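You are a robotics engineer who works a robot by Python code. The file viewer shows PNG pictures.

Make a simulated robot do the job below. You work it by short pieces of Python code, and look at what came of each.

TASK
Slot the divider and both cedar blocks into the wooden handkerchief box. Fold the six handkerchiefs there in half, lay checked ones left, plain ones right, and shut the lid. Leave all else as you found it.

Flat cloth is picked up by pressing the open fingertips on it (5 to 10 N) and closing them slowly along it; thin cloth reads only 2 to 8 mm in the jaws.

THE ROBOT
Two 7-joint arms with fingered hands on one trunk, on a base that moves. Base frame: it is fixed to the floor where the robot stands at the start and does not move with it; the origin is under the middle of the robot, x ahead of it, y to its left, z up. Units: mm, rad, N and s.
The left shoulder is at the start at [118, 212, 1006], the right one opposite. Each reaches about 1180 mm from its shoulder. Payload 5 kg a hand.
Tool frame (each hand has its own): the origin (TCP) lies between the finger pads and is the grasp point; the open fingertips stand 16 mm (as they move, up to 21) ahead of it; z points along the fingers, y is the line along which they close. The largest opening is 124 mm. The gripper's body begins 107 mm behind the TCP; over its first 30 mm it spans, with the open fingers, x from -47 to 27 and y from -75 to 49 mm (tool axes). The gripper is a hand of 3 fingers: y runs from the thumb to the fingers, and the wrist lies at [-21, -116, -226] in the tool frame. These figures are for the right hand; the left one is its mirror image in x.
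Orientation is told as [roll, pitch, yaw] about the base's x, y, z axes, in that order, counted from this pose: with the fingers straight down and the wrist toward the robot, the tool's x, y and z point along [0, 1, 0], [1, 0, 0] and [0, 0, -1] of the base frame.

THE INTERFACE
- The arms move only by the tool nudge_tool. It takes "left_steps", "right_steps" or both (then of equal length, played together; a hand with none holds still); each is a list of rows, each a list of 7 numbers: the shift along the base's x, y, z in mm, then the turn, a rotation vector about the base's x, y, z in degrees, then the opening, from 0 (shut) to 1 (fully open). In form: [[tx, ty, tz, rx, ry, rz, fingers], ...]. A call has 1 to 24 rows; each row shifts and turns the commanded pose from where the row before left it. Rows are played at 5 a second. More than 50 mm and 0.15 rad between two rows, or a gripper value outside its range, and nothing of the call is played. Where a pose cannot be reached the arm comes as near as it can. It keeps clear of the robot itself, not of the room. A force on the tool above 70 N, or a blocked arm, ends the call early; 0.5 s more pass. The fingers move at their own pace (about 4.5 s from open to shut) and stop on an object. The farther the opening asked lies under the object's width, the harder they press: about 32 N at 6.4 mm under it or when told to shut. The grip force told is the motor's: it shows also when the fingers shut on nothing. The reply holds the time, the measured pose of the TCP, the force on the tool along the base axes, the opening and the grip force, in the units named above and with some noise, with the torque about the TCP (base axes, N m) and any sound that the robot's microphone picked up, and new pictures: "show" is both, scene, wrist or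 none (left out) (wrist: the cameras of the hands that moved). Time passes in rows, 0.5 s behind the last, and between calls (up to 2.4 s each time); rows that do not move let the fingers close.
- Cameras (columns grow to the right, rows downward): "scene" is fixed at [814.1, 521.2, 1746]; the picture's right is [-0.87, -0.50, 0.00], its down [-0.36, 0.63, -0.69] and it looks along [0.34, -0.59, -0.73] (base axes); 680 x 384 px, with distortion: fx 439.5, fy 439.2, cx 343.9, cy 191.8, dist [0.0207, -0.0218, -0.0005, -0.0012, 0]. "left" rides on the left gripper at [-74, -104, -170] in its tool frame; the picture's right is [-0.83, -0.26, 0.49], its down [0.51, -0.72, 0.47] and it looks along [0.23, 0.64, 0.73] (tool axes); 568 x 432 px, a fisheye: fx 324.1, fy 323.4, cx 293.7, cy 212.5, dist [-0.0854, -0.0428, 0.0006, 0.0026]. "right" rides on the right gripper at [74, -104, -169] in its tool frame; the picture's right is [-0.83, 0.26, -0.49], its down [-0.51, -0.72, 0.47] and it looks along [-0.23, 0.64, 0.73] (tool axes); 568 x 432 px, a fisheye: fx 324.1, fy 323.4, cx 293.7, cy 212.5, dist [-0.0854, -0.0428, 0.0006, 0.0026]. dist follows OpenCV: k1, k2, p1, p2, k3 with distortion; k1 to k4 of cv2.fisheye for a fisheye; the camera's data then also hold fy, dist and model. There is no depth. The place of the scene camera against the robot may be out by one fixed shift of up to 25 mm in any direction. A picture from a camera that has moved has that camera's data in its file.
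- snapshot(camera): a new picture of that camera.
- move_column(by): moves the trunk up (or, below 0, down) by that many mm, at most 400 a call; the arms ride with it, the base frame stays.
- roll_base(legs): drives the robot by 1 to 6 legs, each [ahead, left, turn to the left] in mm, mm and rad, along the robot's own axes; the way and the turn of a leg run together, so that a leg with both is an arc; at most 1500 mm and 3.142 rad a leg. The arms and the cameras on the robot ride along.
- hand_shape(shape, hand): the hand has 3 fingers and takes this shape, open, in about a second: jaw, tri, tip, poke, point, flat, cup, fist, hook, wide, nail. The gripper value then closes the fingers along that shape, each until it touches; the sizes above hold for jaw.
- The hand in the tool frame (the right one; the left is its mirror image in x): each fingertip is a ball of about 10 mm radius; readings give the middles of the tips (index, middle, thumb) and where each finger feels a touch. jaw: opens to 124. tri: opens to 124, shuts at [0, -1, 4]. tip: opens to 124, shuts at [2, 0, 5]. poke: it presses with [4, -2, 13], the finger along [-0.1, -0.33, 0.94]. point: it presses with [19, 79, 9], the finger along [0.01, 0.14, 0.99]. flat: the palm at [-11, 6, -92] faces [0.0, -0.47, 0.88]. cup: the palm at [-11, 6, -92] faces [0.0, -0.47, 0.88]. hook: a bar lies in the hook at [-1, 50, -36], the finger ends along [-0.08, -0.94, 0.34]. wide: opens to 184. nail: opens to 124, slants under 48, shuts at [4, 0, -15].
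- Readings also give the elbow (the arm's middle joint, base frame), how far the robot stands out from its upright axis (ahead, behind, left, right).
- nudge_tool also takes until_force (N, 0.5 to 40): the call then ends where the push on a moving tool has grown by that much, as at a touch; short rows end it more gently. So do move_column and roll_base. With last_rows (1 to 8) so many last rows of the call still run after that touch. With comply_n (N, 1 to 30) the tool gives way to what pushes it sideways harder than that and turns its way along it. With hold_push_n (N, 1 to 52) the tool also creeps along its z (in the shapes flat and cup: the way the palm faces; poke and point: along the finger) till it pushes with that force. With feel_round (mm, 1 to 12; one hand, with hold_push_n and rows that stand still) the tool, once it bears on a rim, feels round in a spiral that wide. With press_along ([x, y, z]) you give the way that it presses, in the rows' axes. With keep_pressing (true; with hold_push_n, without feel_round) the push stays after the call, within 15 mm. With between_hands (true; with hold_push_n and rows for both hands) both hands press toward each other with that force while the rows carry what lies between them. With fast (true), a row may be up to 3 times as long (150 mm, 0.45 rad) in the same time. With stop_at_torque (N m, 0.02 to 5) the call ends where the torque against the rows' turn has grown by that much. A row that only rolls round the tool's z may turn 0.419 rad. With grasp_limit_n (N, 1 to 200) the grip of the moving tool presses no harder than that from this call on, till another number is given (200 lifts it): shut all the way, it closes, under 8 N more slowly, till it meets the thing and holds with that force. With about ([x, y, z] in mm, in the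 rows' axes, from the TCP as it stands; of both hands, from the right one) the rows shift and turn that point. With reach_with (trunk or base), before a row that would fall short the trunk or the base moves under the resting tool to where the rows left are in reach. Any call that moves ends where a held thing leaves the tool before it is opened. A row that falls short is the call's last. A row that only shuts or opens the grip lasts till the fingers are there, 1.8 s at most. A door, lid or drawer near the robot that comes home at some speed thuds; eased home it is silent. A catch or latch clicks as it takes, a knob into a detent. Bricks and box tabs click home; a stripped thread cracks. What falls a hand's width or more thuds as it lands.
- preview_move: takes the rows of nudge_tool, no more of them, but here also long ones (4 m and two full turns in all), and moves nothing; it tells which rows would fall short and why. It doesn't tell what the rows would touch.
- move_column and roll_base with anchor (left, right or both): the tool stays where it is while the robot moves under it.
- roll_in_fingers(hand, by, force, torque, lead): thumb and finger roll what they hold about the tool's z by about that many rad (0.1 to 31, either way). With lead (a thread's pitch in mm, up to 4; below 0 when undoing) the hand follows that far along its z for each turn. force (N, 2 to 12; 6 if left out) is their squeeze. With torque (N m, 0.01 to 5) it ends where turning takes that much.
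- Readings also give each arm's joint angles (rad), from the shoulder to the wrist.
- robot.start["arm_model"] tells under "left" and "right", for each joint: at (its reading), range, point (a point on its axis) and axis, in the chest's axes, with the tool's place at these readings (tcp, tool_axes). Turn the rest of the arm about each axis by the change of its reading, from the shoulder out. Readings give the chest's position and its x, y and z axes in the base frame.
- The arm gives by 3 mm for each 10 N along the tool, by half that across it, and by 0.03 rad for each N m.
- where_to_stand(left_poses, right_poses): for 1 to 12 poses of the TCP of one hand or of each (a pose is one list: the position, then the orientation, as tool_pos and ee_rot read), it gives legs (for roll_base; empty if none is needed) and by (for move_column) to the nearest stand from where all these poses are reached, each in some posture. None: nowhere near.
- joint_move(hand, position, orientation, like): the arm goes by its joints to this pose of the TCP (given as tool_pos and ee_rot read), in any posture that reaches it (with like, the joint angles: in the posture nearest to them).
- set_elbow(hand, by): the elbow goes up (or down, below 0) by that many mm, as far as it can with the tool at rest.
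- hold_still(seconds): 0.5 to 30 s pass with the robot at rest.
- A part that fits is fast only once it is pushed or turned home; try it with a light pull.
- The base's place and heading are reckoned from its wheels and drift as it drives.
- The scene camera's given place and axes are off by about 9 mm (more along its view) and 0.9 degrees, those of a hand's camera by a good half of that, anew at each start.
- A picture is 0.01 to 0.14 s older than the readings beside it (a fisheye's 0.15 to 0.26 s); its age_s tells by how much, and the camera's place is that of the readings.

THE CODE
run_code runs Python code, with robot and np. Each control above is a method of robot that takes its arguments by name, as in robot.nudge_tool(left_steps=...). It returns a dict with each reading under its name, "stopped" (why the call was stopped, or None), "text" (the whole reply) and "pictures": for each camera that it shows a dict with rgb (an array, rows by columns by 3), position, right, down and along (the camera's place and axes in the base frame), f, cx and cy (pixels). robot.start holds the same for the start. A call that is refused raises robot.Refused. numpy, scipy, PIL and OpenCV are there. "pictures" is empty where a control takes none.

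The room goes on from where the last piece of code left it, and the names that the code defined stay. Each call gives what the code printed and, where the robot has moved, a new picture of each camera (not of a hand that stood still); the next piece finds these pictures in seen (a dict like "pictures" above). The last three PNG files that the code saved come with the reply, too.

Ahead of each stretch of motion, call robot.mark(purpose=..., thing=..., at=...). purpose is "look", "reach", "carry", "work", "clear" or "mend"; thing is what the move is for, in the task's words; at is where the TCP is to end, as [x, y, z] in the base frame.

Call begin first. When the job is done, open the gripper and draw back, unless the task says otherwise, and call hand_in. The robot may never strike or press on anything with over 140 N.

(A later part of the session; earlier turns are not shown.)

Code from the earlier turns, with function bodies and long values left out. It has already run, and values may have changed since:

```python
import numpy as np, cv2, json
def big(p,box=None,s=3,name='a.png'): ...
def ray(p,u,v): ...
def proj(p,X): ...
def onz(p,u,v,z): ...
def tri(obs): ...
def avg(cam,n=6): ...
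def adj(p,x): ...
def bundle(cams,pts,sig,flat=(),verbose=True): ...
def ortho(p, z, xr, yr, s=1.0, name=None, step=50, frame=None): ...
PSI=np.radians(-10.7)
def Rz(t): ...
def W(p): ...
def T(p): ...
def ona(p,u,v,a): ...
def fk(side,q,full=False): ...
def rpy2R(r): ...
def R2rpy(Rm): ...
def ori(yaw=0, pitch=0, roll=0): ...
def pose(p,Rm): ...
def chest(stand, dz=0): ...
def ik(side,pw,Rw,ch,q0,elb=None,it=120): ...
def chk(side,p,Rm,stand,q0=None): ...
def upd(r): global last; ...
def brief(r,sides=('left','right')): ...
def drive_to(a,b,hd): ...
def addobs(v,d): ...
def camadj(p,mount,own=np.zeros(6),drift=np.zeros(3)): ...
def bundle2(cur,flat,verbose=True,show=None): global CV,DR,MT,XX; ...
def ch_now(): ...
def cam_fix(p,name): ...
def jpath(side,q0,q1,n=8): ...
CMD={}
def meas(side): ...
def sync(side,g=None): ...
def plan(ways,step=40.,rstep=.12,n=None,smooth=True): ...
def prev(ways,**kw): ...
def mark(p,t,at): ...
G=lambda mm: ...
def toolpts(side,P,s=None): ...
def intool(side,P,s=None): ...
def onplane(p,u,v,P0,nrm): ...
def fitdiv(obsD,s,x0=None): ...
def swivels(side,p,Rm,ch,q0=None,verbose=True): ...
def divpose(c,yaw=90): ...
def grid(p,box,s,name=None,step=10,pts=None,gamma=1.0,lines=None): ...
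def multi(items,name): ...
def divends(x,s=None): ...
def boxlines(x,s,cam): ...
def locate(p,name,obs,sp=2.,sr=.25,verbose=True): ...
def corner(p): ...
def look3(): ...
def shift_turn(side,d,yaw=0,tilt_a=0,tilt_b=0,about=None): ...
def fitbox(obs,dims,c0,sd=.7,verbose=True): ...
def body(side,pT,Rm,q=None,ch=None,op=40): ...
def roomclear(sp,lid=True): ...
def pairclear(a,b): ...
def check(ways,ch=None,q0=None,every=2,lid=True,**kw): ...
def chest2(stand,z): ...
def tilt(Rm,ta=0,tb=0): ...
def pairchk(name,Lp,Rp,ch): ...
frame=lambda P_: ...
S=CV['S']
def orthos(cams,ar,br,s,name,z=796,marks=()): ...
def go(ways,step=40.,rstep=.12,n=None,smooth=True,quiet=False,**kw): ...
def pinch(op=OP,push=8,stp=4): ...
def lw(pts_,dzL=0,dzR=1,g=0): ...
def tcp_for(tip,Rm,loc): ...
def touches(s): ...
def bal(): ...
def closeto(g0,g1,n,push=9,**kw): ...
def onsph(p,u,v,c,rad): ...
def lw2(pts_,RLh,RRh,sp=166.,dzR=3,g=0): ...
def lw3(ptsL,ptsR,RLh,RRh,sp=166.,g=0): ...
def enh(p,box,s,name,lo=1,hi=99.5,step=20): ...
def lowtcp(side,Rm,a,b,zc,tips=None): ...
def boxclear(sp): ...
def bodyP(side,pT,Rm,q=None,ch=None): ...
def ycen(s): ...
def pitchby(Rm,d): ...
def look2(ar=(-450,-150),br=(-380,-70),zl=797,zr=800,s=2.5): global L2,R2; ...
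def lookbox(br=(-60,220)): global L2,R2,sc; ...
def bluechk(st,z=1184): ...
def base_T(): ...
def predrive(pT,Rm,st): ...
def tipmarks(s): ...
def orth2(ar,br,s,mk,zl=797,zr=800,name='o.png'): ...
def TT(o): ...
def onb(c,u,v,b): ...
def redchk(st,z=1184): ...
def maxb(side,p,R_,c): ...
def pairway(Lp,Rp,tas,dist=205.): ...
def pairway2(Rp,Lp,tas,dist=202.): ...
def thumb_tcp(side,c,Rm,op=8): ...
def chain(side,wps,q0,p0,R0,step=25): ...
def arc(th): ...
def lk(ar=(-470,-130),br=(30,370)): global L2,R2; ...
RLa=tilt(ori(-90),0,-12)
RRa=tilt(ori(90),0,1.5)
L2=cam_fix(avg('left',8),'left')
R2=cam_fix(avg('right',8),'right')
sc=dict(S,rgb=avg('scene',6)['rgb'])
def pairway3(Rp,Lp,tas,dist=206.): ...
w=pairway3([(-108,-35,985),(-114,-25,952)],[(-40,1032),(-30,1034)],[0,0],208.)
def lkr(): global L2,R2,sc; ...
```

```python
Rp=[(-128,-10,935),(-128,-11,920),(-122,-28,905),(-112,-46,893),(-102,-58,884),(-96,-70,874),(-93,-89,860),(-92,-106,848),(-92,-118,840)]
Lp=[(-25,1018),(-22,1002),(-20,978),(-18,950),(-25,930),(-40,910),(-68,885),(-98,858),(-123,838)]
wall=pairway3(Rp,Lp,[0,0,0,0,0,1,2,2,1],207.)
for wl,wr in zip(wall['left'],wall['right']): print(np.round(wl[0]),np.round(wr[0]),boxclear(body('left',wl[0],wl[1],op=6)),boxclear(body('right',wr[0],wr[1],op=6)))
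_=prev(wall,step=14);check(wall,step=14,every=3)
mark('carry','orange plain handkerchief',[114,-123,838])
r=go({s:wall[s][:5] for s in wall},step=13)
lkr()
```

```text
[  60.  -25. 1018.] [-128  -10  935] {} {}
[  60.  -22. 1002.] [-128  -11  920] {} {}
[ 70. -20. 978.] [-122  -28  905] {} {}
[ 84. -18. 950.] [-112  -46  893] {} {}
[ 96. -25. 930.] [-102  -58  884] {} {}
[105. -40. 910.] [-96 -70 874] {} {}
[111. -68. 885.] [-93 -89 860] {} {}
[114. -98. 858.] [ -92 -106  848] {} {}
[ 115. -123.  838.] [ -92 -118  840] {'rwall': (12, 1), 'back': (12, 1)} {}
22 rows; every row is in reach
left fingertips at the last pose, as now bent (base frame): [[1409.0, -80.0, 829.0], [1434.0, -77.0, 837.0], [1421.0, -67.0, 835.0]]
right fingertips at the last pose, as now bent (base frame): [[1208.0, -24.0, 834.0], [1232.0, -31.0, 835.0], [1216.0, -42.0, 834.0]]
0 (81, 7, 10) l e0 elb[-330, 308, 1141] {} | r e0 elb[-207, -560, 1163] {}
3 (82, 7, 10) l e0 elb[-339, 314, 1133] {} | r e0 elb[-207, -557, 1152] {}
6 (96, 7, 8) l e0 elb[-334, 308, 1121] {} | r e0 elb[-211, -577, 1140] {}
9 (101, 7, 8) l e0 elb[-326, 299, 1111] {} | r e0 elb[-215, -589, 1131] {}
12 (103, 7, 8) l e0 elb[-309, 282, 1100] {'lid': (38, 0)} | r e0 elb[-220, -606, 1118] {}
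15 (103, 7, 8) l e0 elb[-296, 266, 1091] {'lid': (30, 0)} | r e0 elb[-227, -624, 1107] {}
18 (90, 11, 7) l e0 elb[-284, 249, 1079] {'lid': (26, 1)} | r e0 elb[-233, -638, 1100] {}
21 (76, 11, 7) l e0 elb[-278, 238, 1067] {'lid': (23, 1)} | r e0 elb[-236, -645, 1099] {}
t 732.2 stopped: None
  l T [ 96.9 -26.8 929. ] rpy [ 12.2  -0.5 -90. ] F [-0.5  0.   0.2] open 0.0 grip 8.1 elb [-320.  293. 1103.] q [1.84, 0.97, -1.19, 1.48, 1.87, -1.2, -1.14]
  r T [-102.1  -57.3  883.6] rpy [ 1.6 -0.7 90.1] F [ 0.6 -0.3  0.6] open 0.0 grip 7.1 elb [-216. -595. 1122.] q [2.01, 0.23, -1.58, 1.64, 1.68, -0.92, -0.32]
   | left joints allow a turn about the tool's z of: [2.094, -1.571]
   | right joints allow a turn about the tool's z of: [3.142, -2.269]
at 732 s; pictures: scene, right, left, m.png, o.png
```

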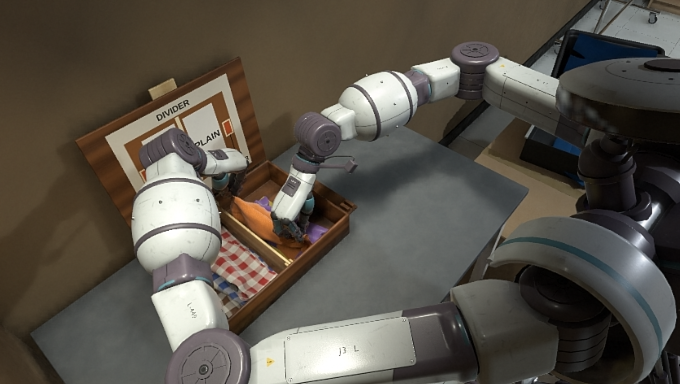

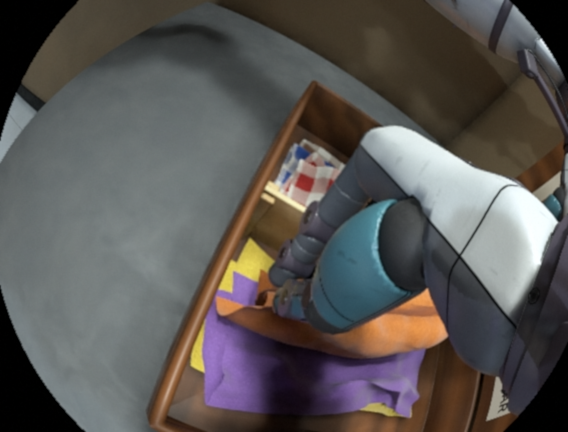

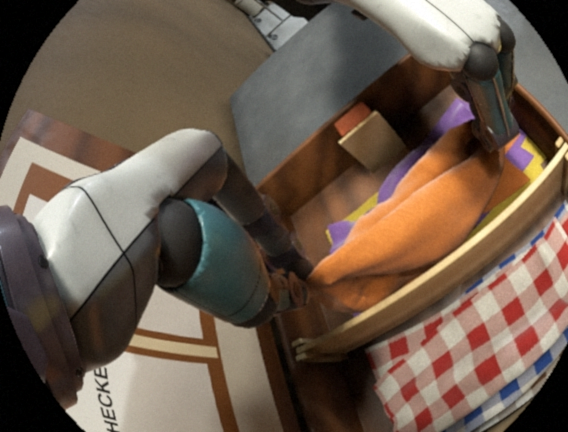

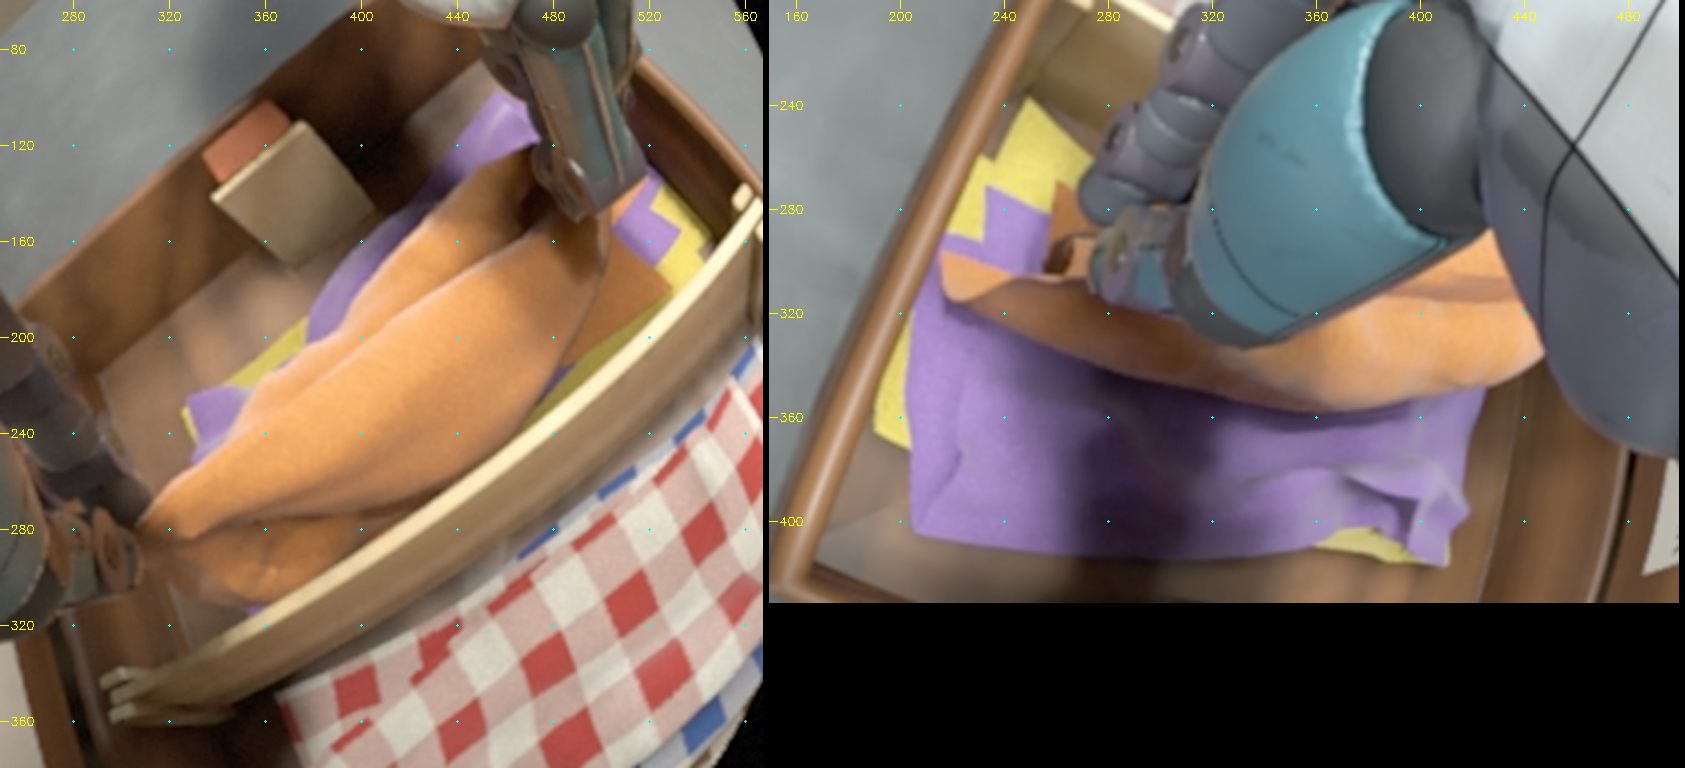

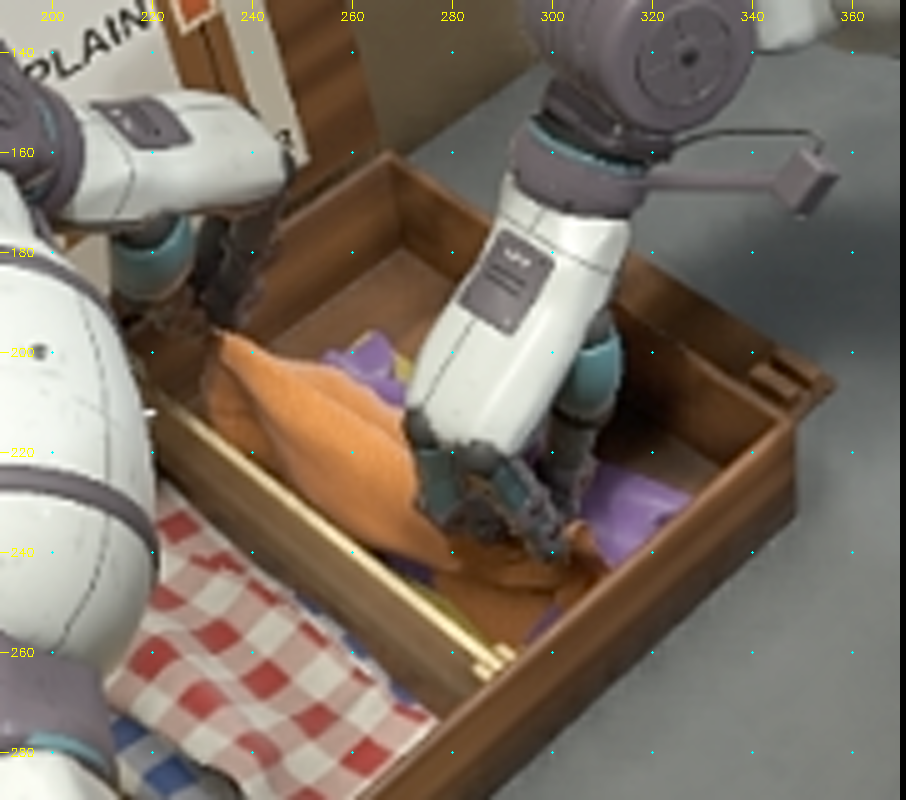

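```python
print('upper near',TT([(R2,260,269),(L2,529,178)]),T(onz(R2,260,269,807)).round())
print('lower near',TT([(R2,216,295),(L2,517,136)]),T(onz(R2,216,295,808)).round(),T(onz(R2,216,295,818)).round())
multi([(R2,(200,250,320,350),7,dict(step=10,gamma=.6)),(L2,(290,240,440,330),6,dict(step=10,gamma=.6))],'m.png')
for nm,c,u,v in [('L far',L2,355,311),('S far',sc,231,210)]:
    o,d=ray(c,u,v);o=T(o);d=np.array(d)@Rz(PSI)
    print(nm,[np.round(o+d*(z-o[2])/d[2]).tolist() for z in (806,830,850,870)])
```

```text
upper near (array([-104.,  -23.,  803.]), [4.3, 4.3]) [-108.  -23.  807.]
lower near (array([-129.,  -66.,  801.]), [6.1, 6.1]) [-136.  -65.  808.] [-137.  -69.  818.]
L far [[119.0, -27.0, 806.0], [108.0, -17.0, 830.0], [98.0, -9.0, 850.0], [89.0, -1.0, 870.0]]
S far [[140.0, -33.0, 806.0], [121.0, -23.0, 830.0], [105.0, -15.0, 850.0], [89.0, -6.0, 870.0]]
at 732 s; pictures: m.png
```

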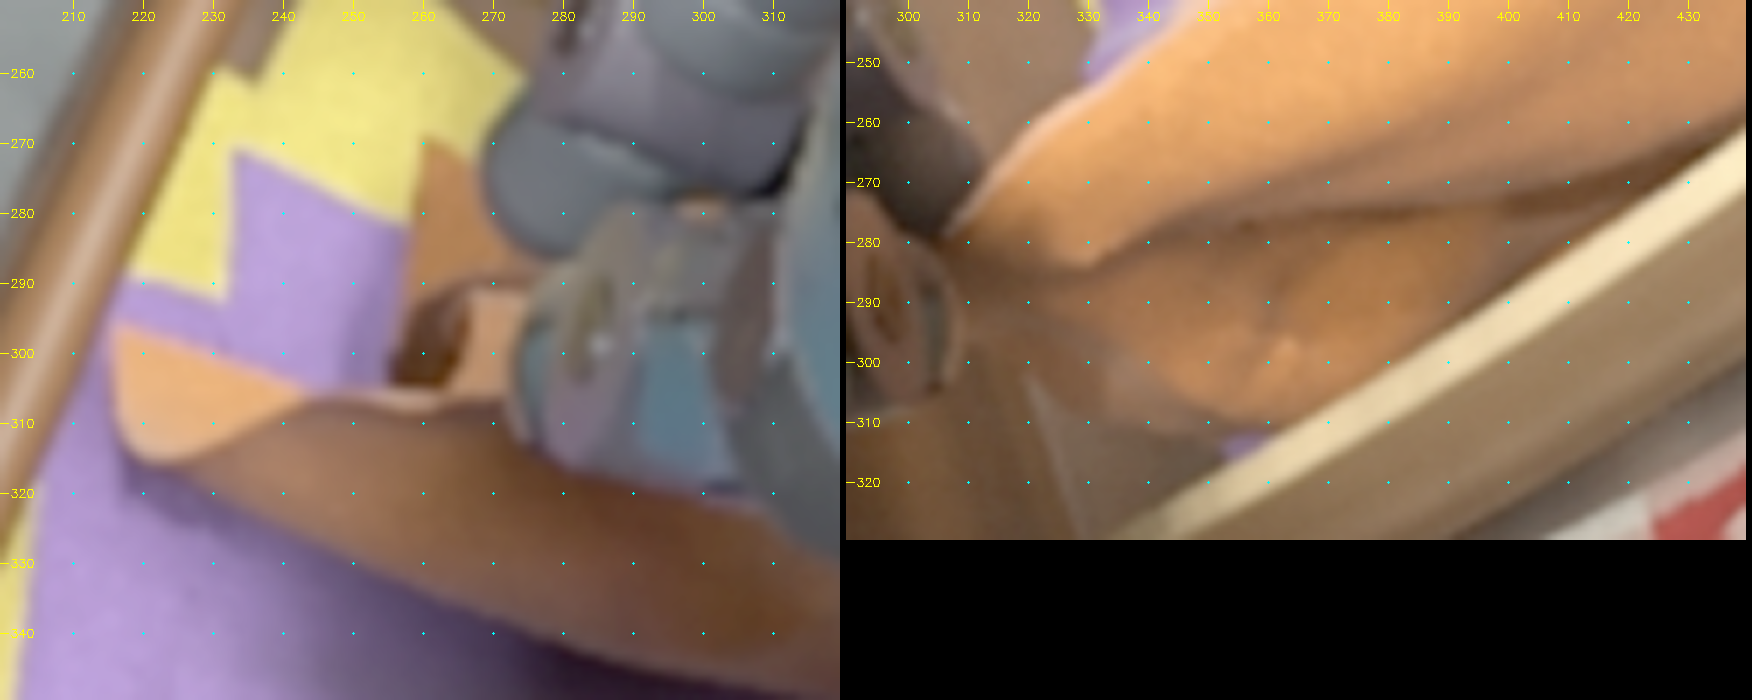

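```python
Rp=[(-103,-62,882),(-104,-82,880),(-106,-106,877),(-106,-129,872),(-104,-132,855),(-102,-130,841)]
Lp=[(-22,908),(-42,895),(-68,876),(-96,856),(-116,843),(-123,837)]
wall=pairway3(Rp,Lp,[0,1,1,0,-1,-1],206.)
for wl,wr in zip(wall['left'],wall['right']): print(np.round(wl[0]),np.round(wr[0]),boxclear(body('left',wl[0],wl[1],op=6)),boxclear(body('right',wr[0],wr[1],op=6)))
_=prev(wall,step=14);check(wall,step=14,every=3)
r=go(wall,step=12)
lkr()
orthos([L2,R2],(-160,160),(-200,30),3.2,'o.png',z=809)
```

```text
[ 97. -22. 908.] [-103  -62  882] {} {}
[ 97. -42. 895.] [-104  -82  880] {} {}
[ 96. -68. 876.] [-106 -106  877] {} {}
[ 97. -96. 856.] [-106 -129  872] {} {}
[ 101. -116.  843.] [-104 -132  855] {} {}
[ 104. -123.  837.] [-102 -130  841] {'rwall': (14, 1)} {}
14 rows; every row is in reach
left fingertips at the last pose, as now bent (base frame): [[1398.0, -78.0, 829.0], [1423.0, -75.0, 836.0], [1410.0, -65.0, 833.0]]
right fingertips at the last pose, as now bent (base frame): [[1195.0, -35.0, 835.0], [1219.0, -41.0, 836.0], [1203.0, -52.0, 835.0]]
0 (103, 7, 8) l e0 elb[-322, 294, 1100] {} | r e0 elb[-217, -594, 1125] {}
3 (107, 7, 7) l e0 elb[-315, 285, 1092] {} | r e0 elb[-224, -619, 1119] {}
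6 (107, 7, 7) l e0 elb[-307, 275, 1084] {} | r e0 elb[-232, -641, 1118] {}
9 (100, 11, 7) l e0 elb[-299, 263, 1073] {} | r e0 elb[-238, -658, 1118] {}
12 (85, 11, 7) l e0 elb[-289, 249, 1062] {'lid': (36, 1)} | r e0 elb[-238, -654, 1108] {}
13 (84, 11, 7) l e0 elb[-288, 247, 1061] {'lid': (34, 1)} | r e0 elb[-238, -652, 1105] {}
t 736.3 stopped: None
  l T [ 104.2 -124.1  836.4] rpy [ 12.2  -1.7 -90. ] F [-0.2  0.2  0.2] open 0.0 grip 7.1 elb [-288.  248. 1059.] q [1.75, 0.84, -1.24, 1.47, 1.78, -1.03, -1.09]
  r T [-102.2 -129.7  840.1] rpy [ 1.5  0.5 90. ] F [ 0.4 -0.7  0.8] open 0.0 grip 7.5 elb [-239. -654. 1102.] q [1.97, 0.36, -1.61, 1.71, 1.67, -0.91, -0.39]
   | left joints allow a turn about the tool's z of: [2.269, -1.571]
   | right joints allow a turn about the tool's z of: [3.142, -2.269]
at 736 s; pictures: scene, right, left, m.png, o.png
```

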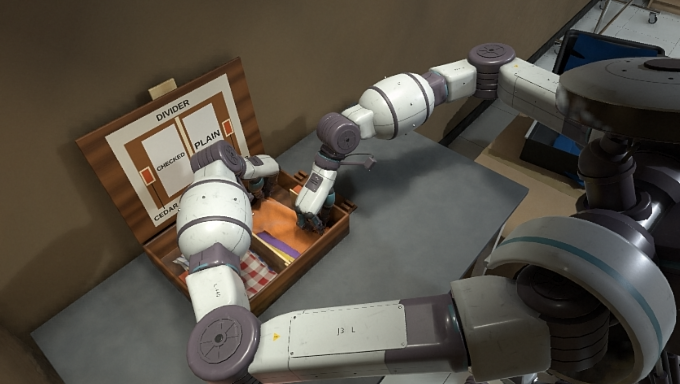

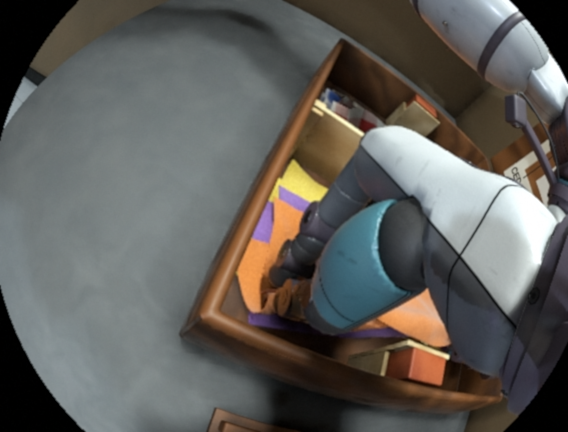

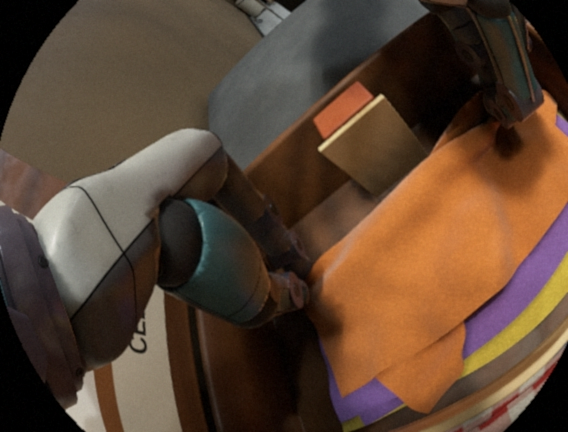

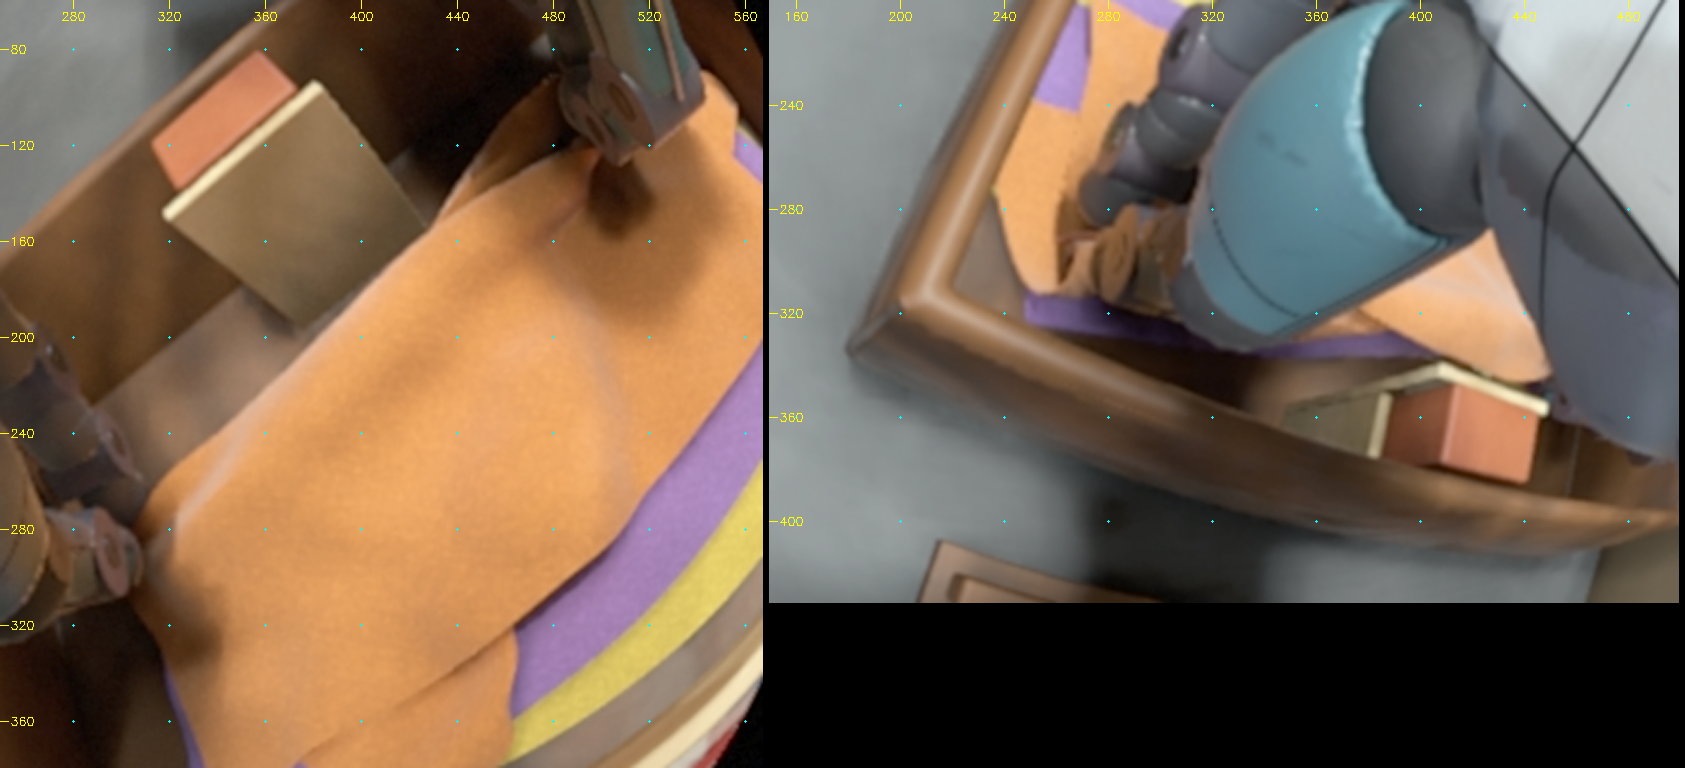

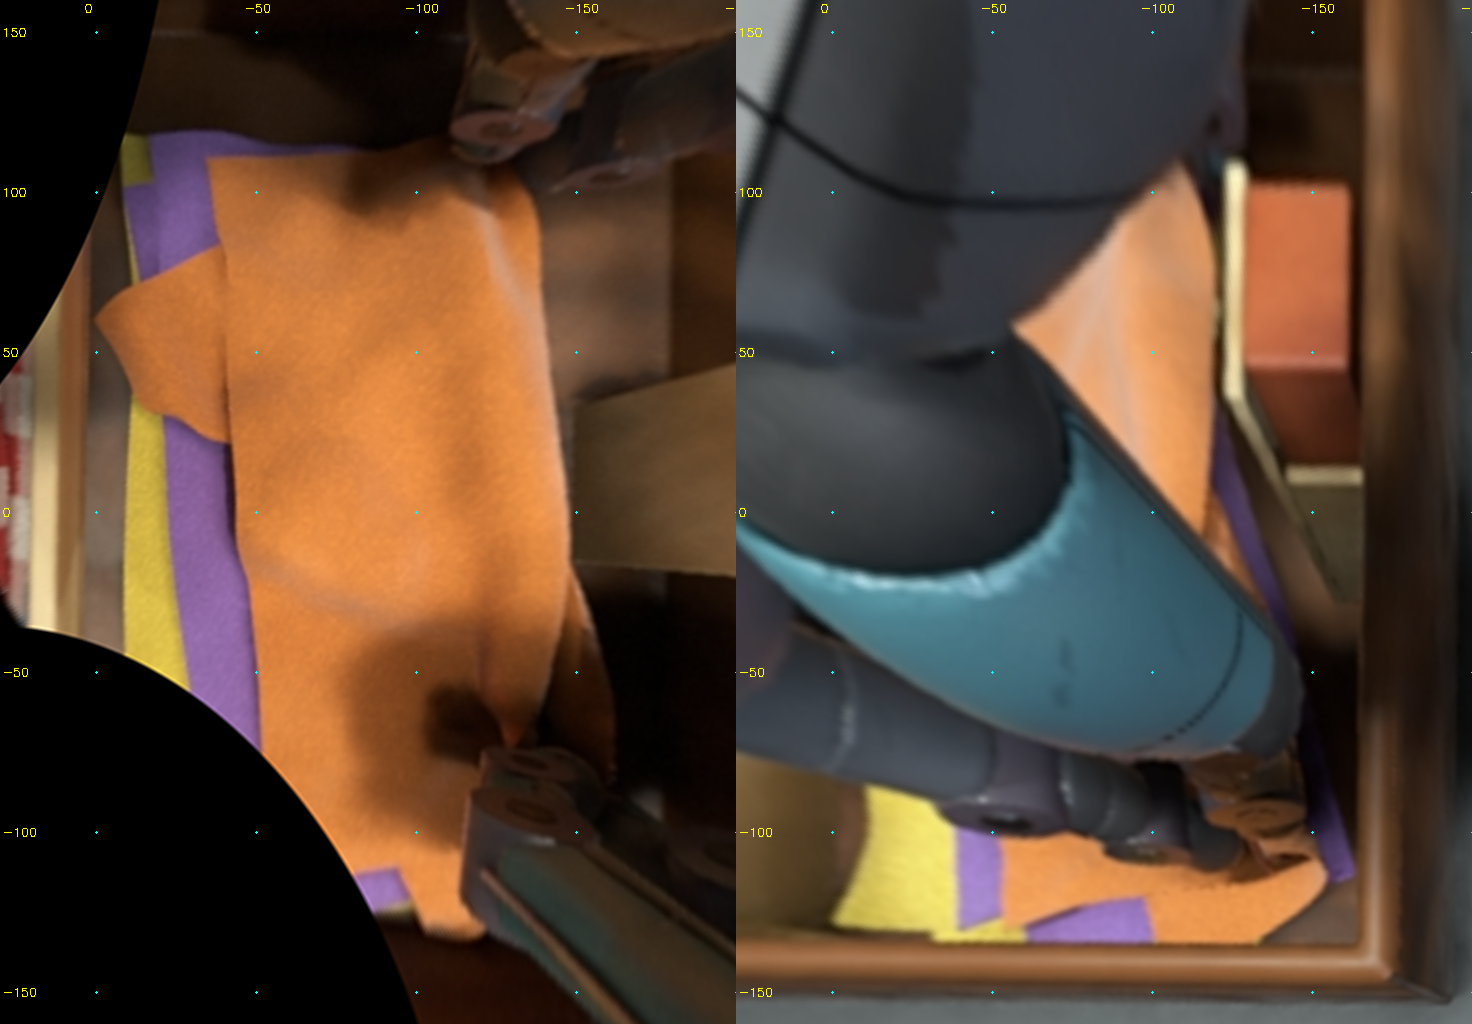

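```python
Rp=[(-103,-112,862),(-105,-75,905),(-106,-45,945),(-106,-30,955)]
Lp=[(-103,862),(-62,920),(-38,985),(-28,1000)]
w=pairway3(Rp,Lp,[0,0,0,0],207.)
check(w,step=20,every=3)
mark('mend','orange plain handkerchief',[96,-28,1000])
r=go(w,step=18)
lkr()
```

```text
0 (85, 11, 7) l e0 elb[-290, 252, 1068] {'lid': (35, 1)} | r e0 elb[-235, -647, 1109] {}
3 (91, 11, 7) l e0 elb[-299, 268, 1087] {'lid': (39, 0)} | r e0 elb[-226, -626, 1124] {}
6 (97, 11, 7) l e0 elb[-307, 280, 1105] {} | r e0 elb[-218, -604, 1142] {}
9 (99, 7, 8) l e0 elb[-311, 287, 1124] {} | r e0 elb[-212, -583, 1159] {}
10 (98, 7, 8) l e0 elb[-313, 290, 1130] {} | r e0 elb[-208, -569, 1165] {}
t 739.2 stopped: None
  l T [ 95.5 -28.9 999.4] rpy [ 12.3  -0.4 -90. ] F [-0.2  0.1  0.3] open 0.0 grip 7.6 elb [-314.  292. 1130.] q [1.93, 0.97, -1.18, 1.49, 1.89, -1.28, -1.09]
  r T [-106.3  -29.4  954.1] rpy [ 1.7 -0.4 90. ] F [ 0.5 -0.4  0.7] open 0.0 grip 7.1 elb [-208. -570. 1165.] q [2.1, 0.18, -1.54, 1.62, 1.74, -0.97, -0.26]
   | left joints allow a turn about the tool's z of: [2.094, -1.222]
   | right joints allow a turn about the tool's z of: [2.443, -1.92]
at 740 s; pictures: scene, right, left, m.png, o.png
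```

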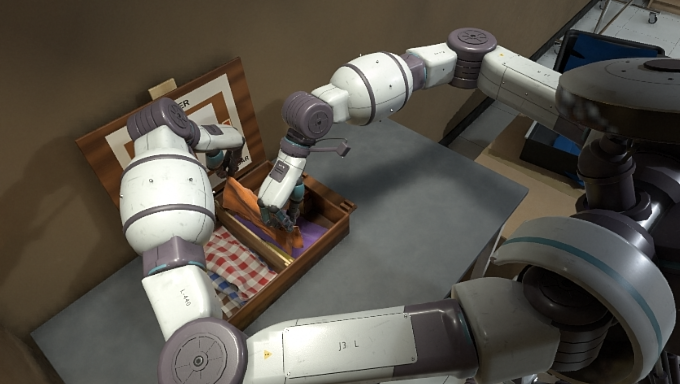

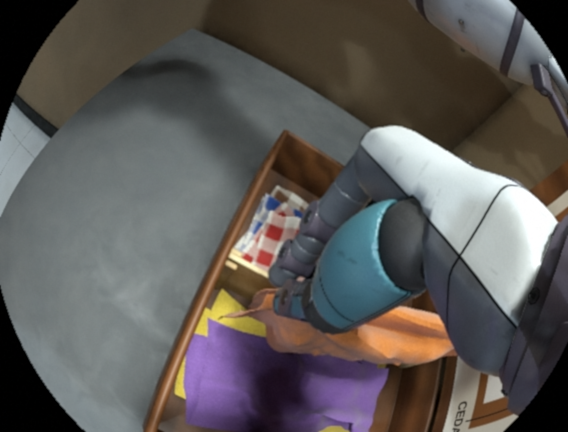

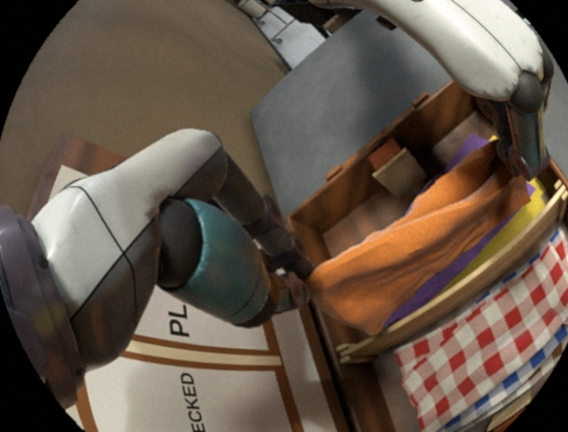

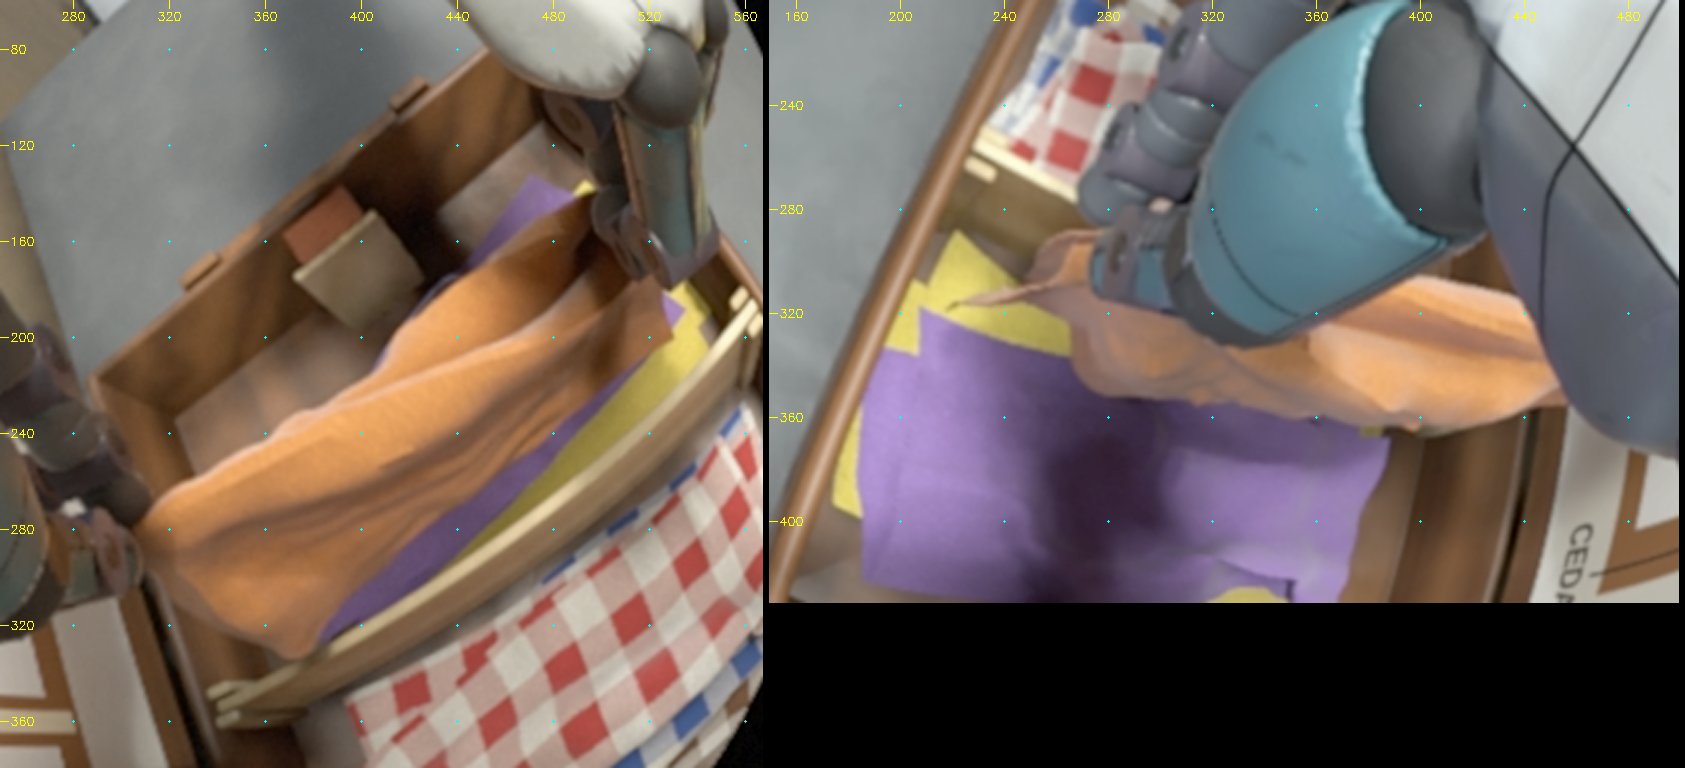

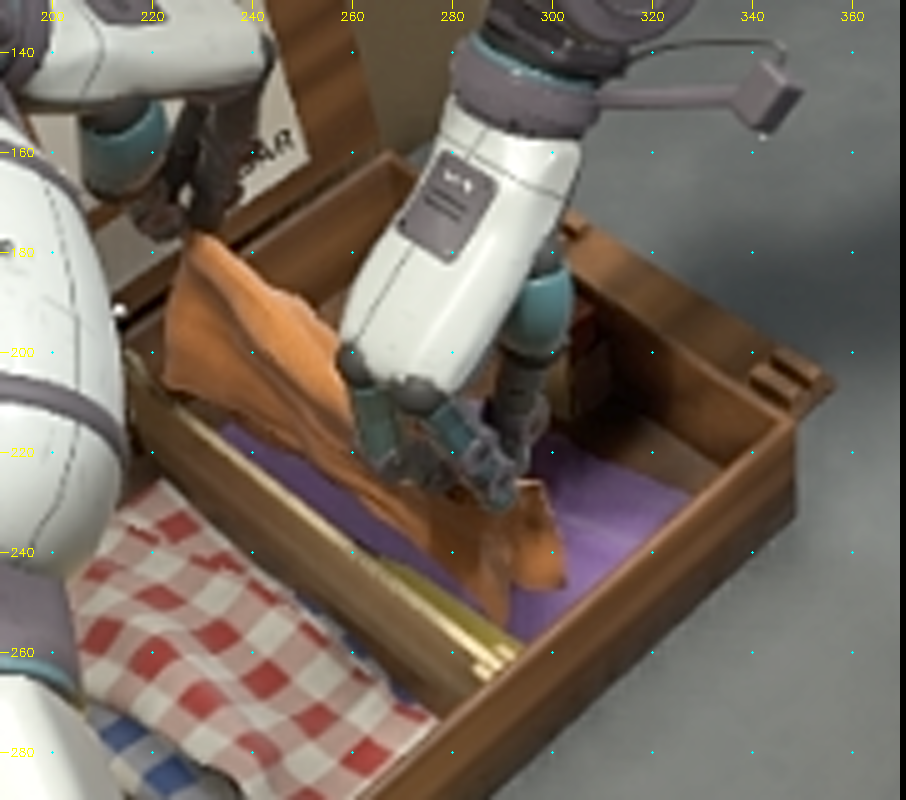

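```python
multi([(sc,(210,165,315,265),9,dict(step=10,gamma=.6)),(L2,(295,260,425,345),6,dict(step=10,gamma=.6))],'m.png')
multi([(R2,(205,275,465,380),6.2,dict(step=20,gamma=.6))],'o.png')
print('near A (lower?)',TT([(R2,218,318),(sc,303,246)]))
print('near B (upper?)',TT([(L2,529,201),(sc,290,254)]))
print('far',TT([(L2,375,333),(sc,222,206)]))
print('far R',[TT([(L2,375,333),(R2,398,365)]),TT([(sc,222,206),(R2,398,365)])])
for nm,c,u,v in [('R far',R2,398,365),('R far2',R2,410,363),('L far2',L2,347,320)]:
    o,d=ray(c,u,v);o=T(o);d=np.array(d)@Rz(PSI)
    print(nm,[np.round(o+d*(z-o[2])/d[2]).tolist() for z in (850,870,890,910)])
```

```text
near A (lower?) (array([-127.,  -49.,  862.]), [1.1, 1.1])
near B (upper?) (array([-98., -26., 825.]), [0.8, 0.8])
far (array([102.,   6., 887.]), [0.5, 0.5])
far R [(array([128., -11., 820.]), [4.2, 4.2]), (array([133., -11., 830.]), [14.0, 14.0])]
R far [[94.0, -22.0, 850.0], [75.0, -30.0, 870.0], [55.0, -38.0, 890.0], [36.0, -46.0, 910.0]]
R far2 [[115.0, -14.0, 850.0], [94.0, -23.0, 870.0], [74.0, -31.0, 890.0], [53.0, -40.0, 910.0]]
L far2 [[143.0, -35.0, 850.0], [133.0, -27.0, 870.0], [123.0, -19.0, 890.0], [112.0, -12.0, 910.0]]
at 740 s; pictures: m.png, o.png
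```

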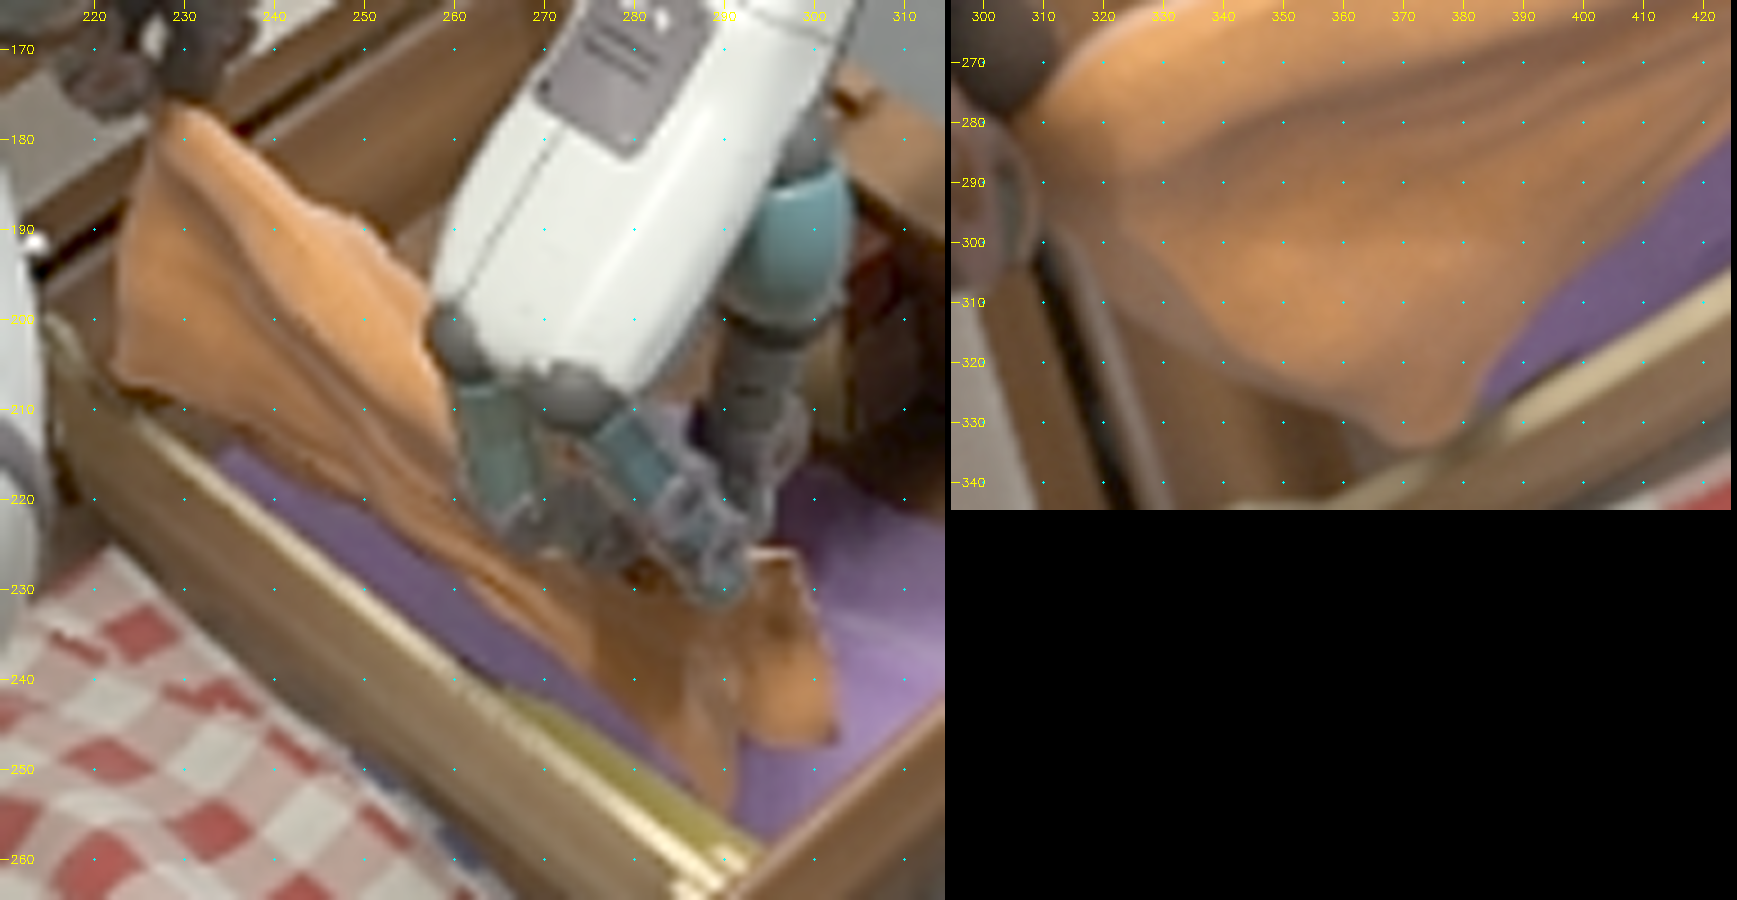

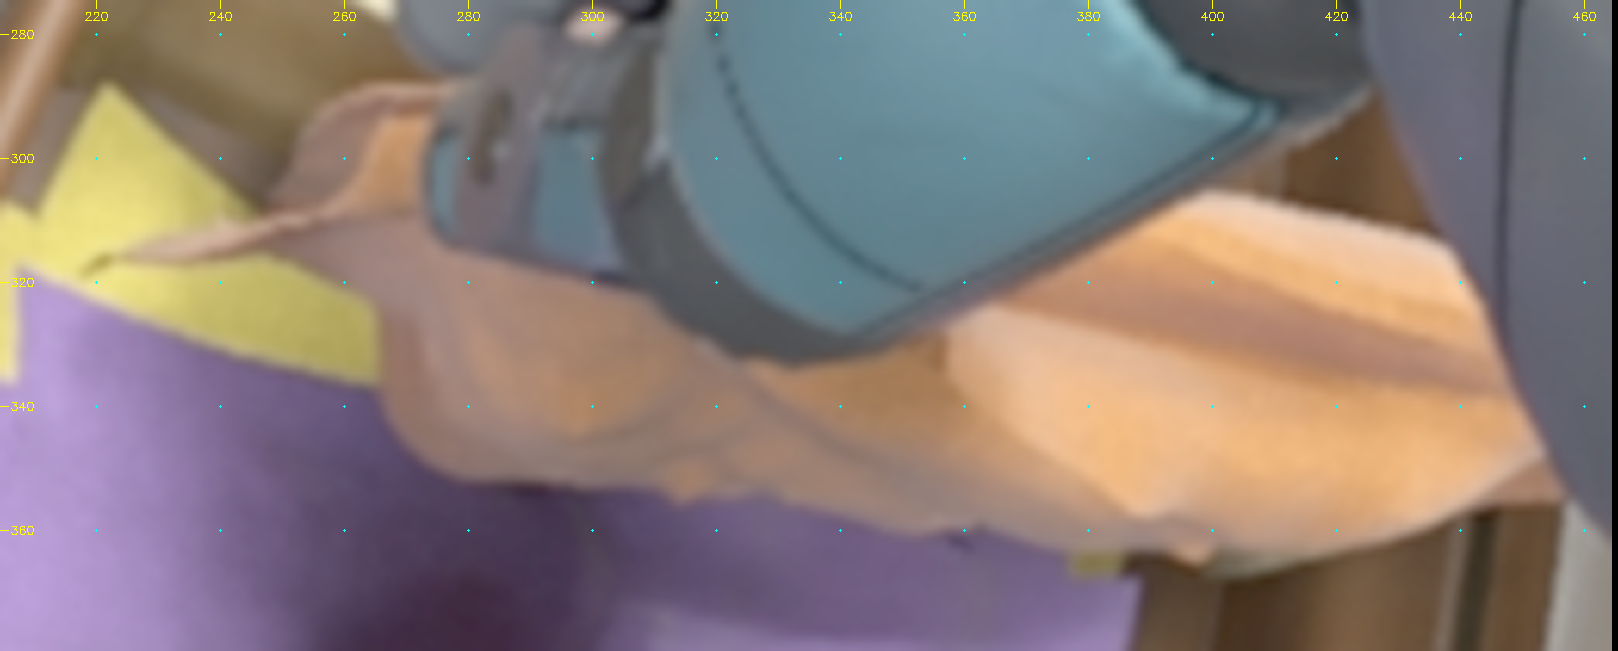

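```python
import inspect
lkr()
print(T(CMD['left'][0]),T(CMD['right'][0]))
```

```text
[  95.3  -28.  1000. ] [-106.  -30.  955.]
at 740 s; pictures: m.png, o.png
```

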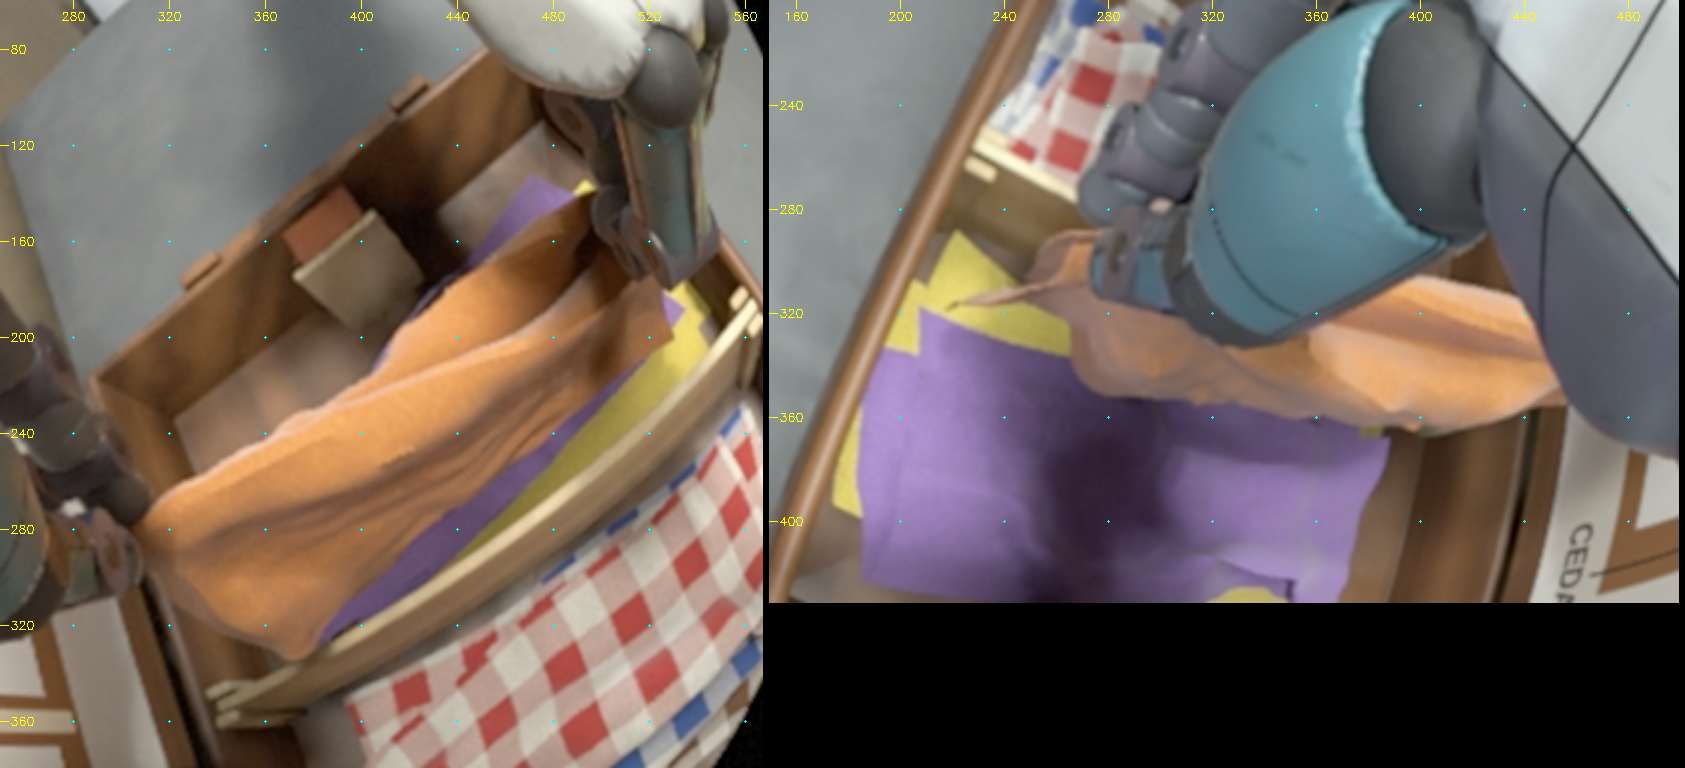

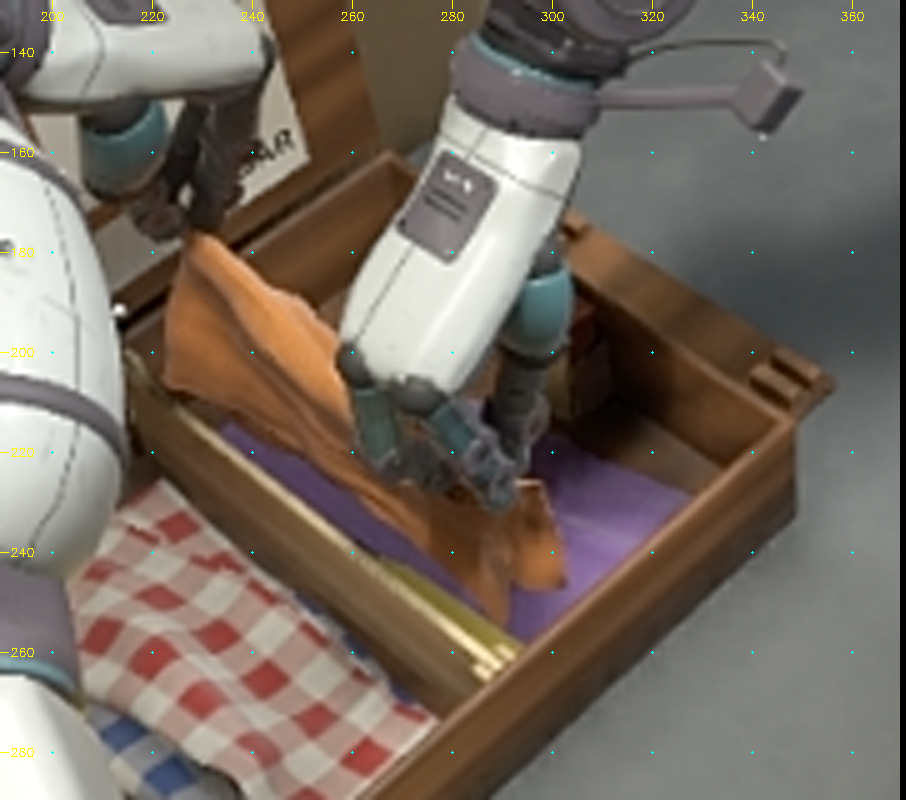

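```python
w=pairway3(Rp=[(-106,-8,940),(-105,-2,915),(-105,-5,900)],Lp=[(-16,986),(-6,961),(-4,945)],tas=[12,12,12],dist=206.)
for s in w: print(s,[np.round(x[0]) for x in w[s]])
check(w,step=12,every=2)
```

```text
left [array([ 94., -16., 986.]), array([ 95.,  -6., 961.]), array([ 95.,  -4., 945.])]
right [array([-106,   -8,  940]), array([-105,   -2,  915]), array([-105,   -5,  900])]
0 (97, 7, 8) l e0 elb[-309, 288, 1137] {} | r e0 elb[-210, -575, 1151] {}
2 (96, 7, 8) l e0 elb[-301, 280, 1145] {} | r e0 elb[-216, -589, 1114] {}
4 (97, 7, 8) l e0 elb[-305, 284, 1139] {} | r e0 elb[-216, -584, 1105] {}
6 (97, 7, 8) l e0 elb[-308, 286, 1133] {} | r e0 elb[-217, -583, 1096] {}
7 (98, 7, 8) l e0 elb[-308, 286, 1130] {} | r e0 elb[-219, -585, 1092] {}
at 740 s; pictures: none, as the robot has not moved
```

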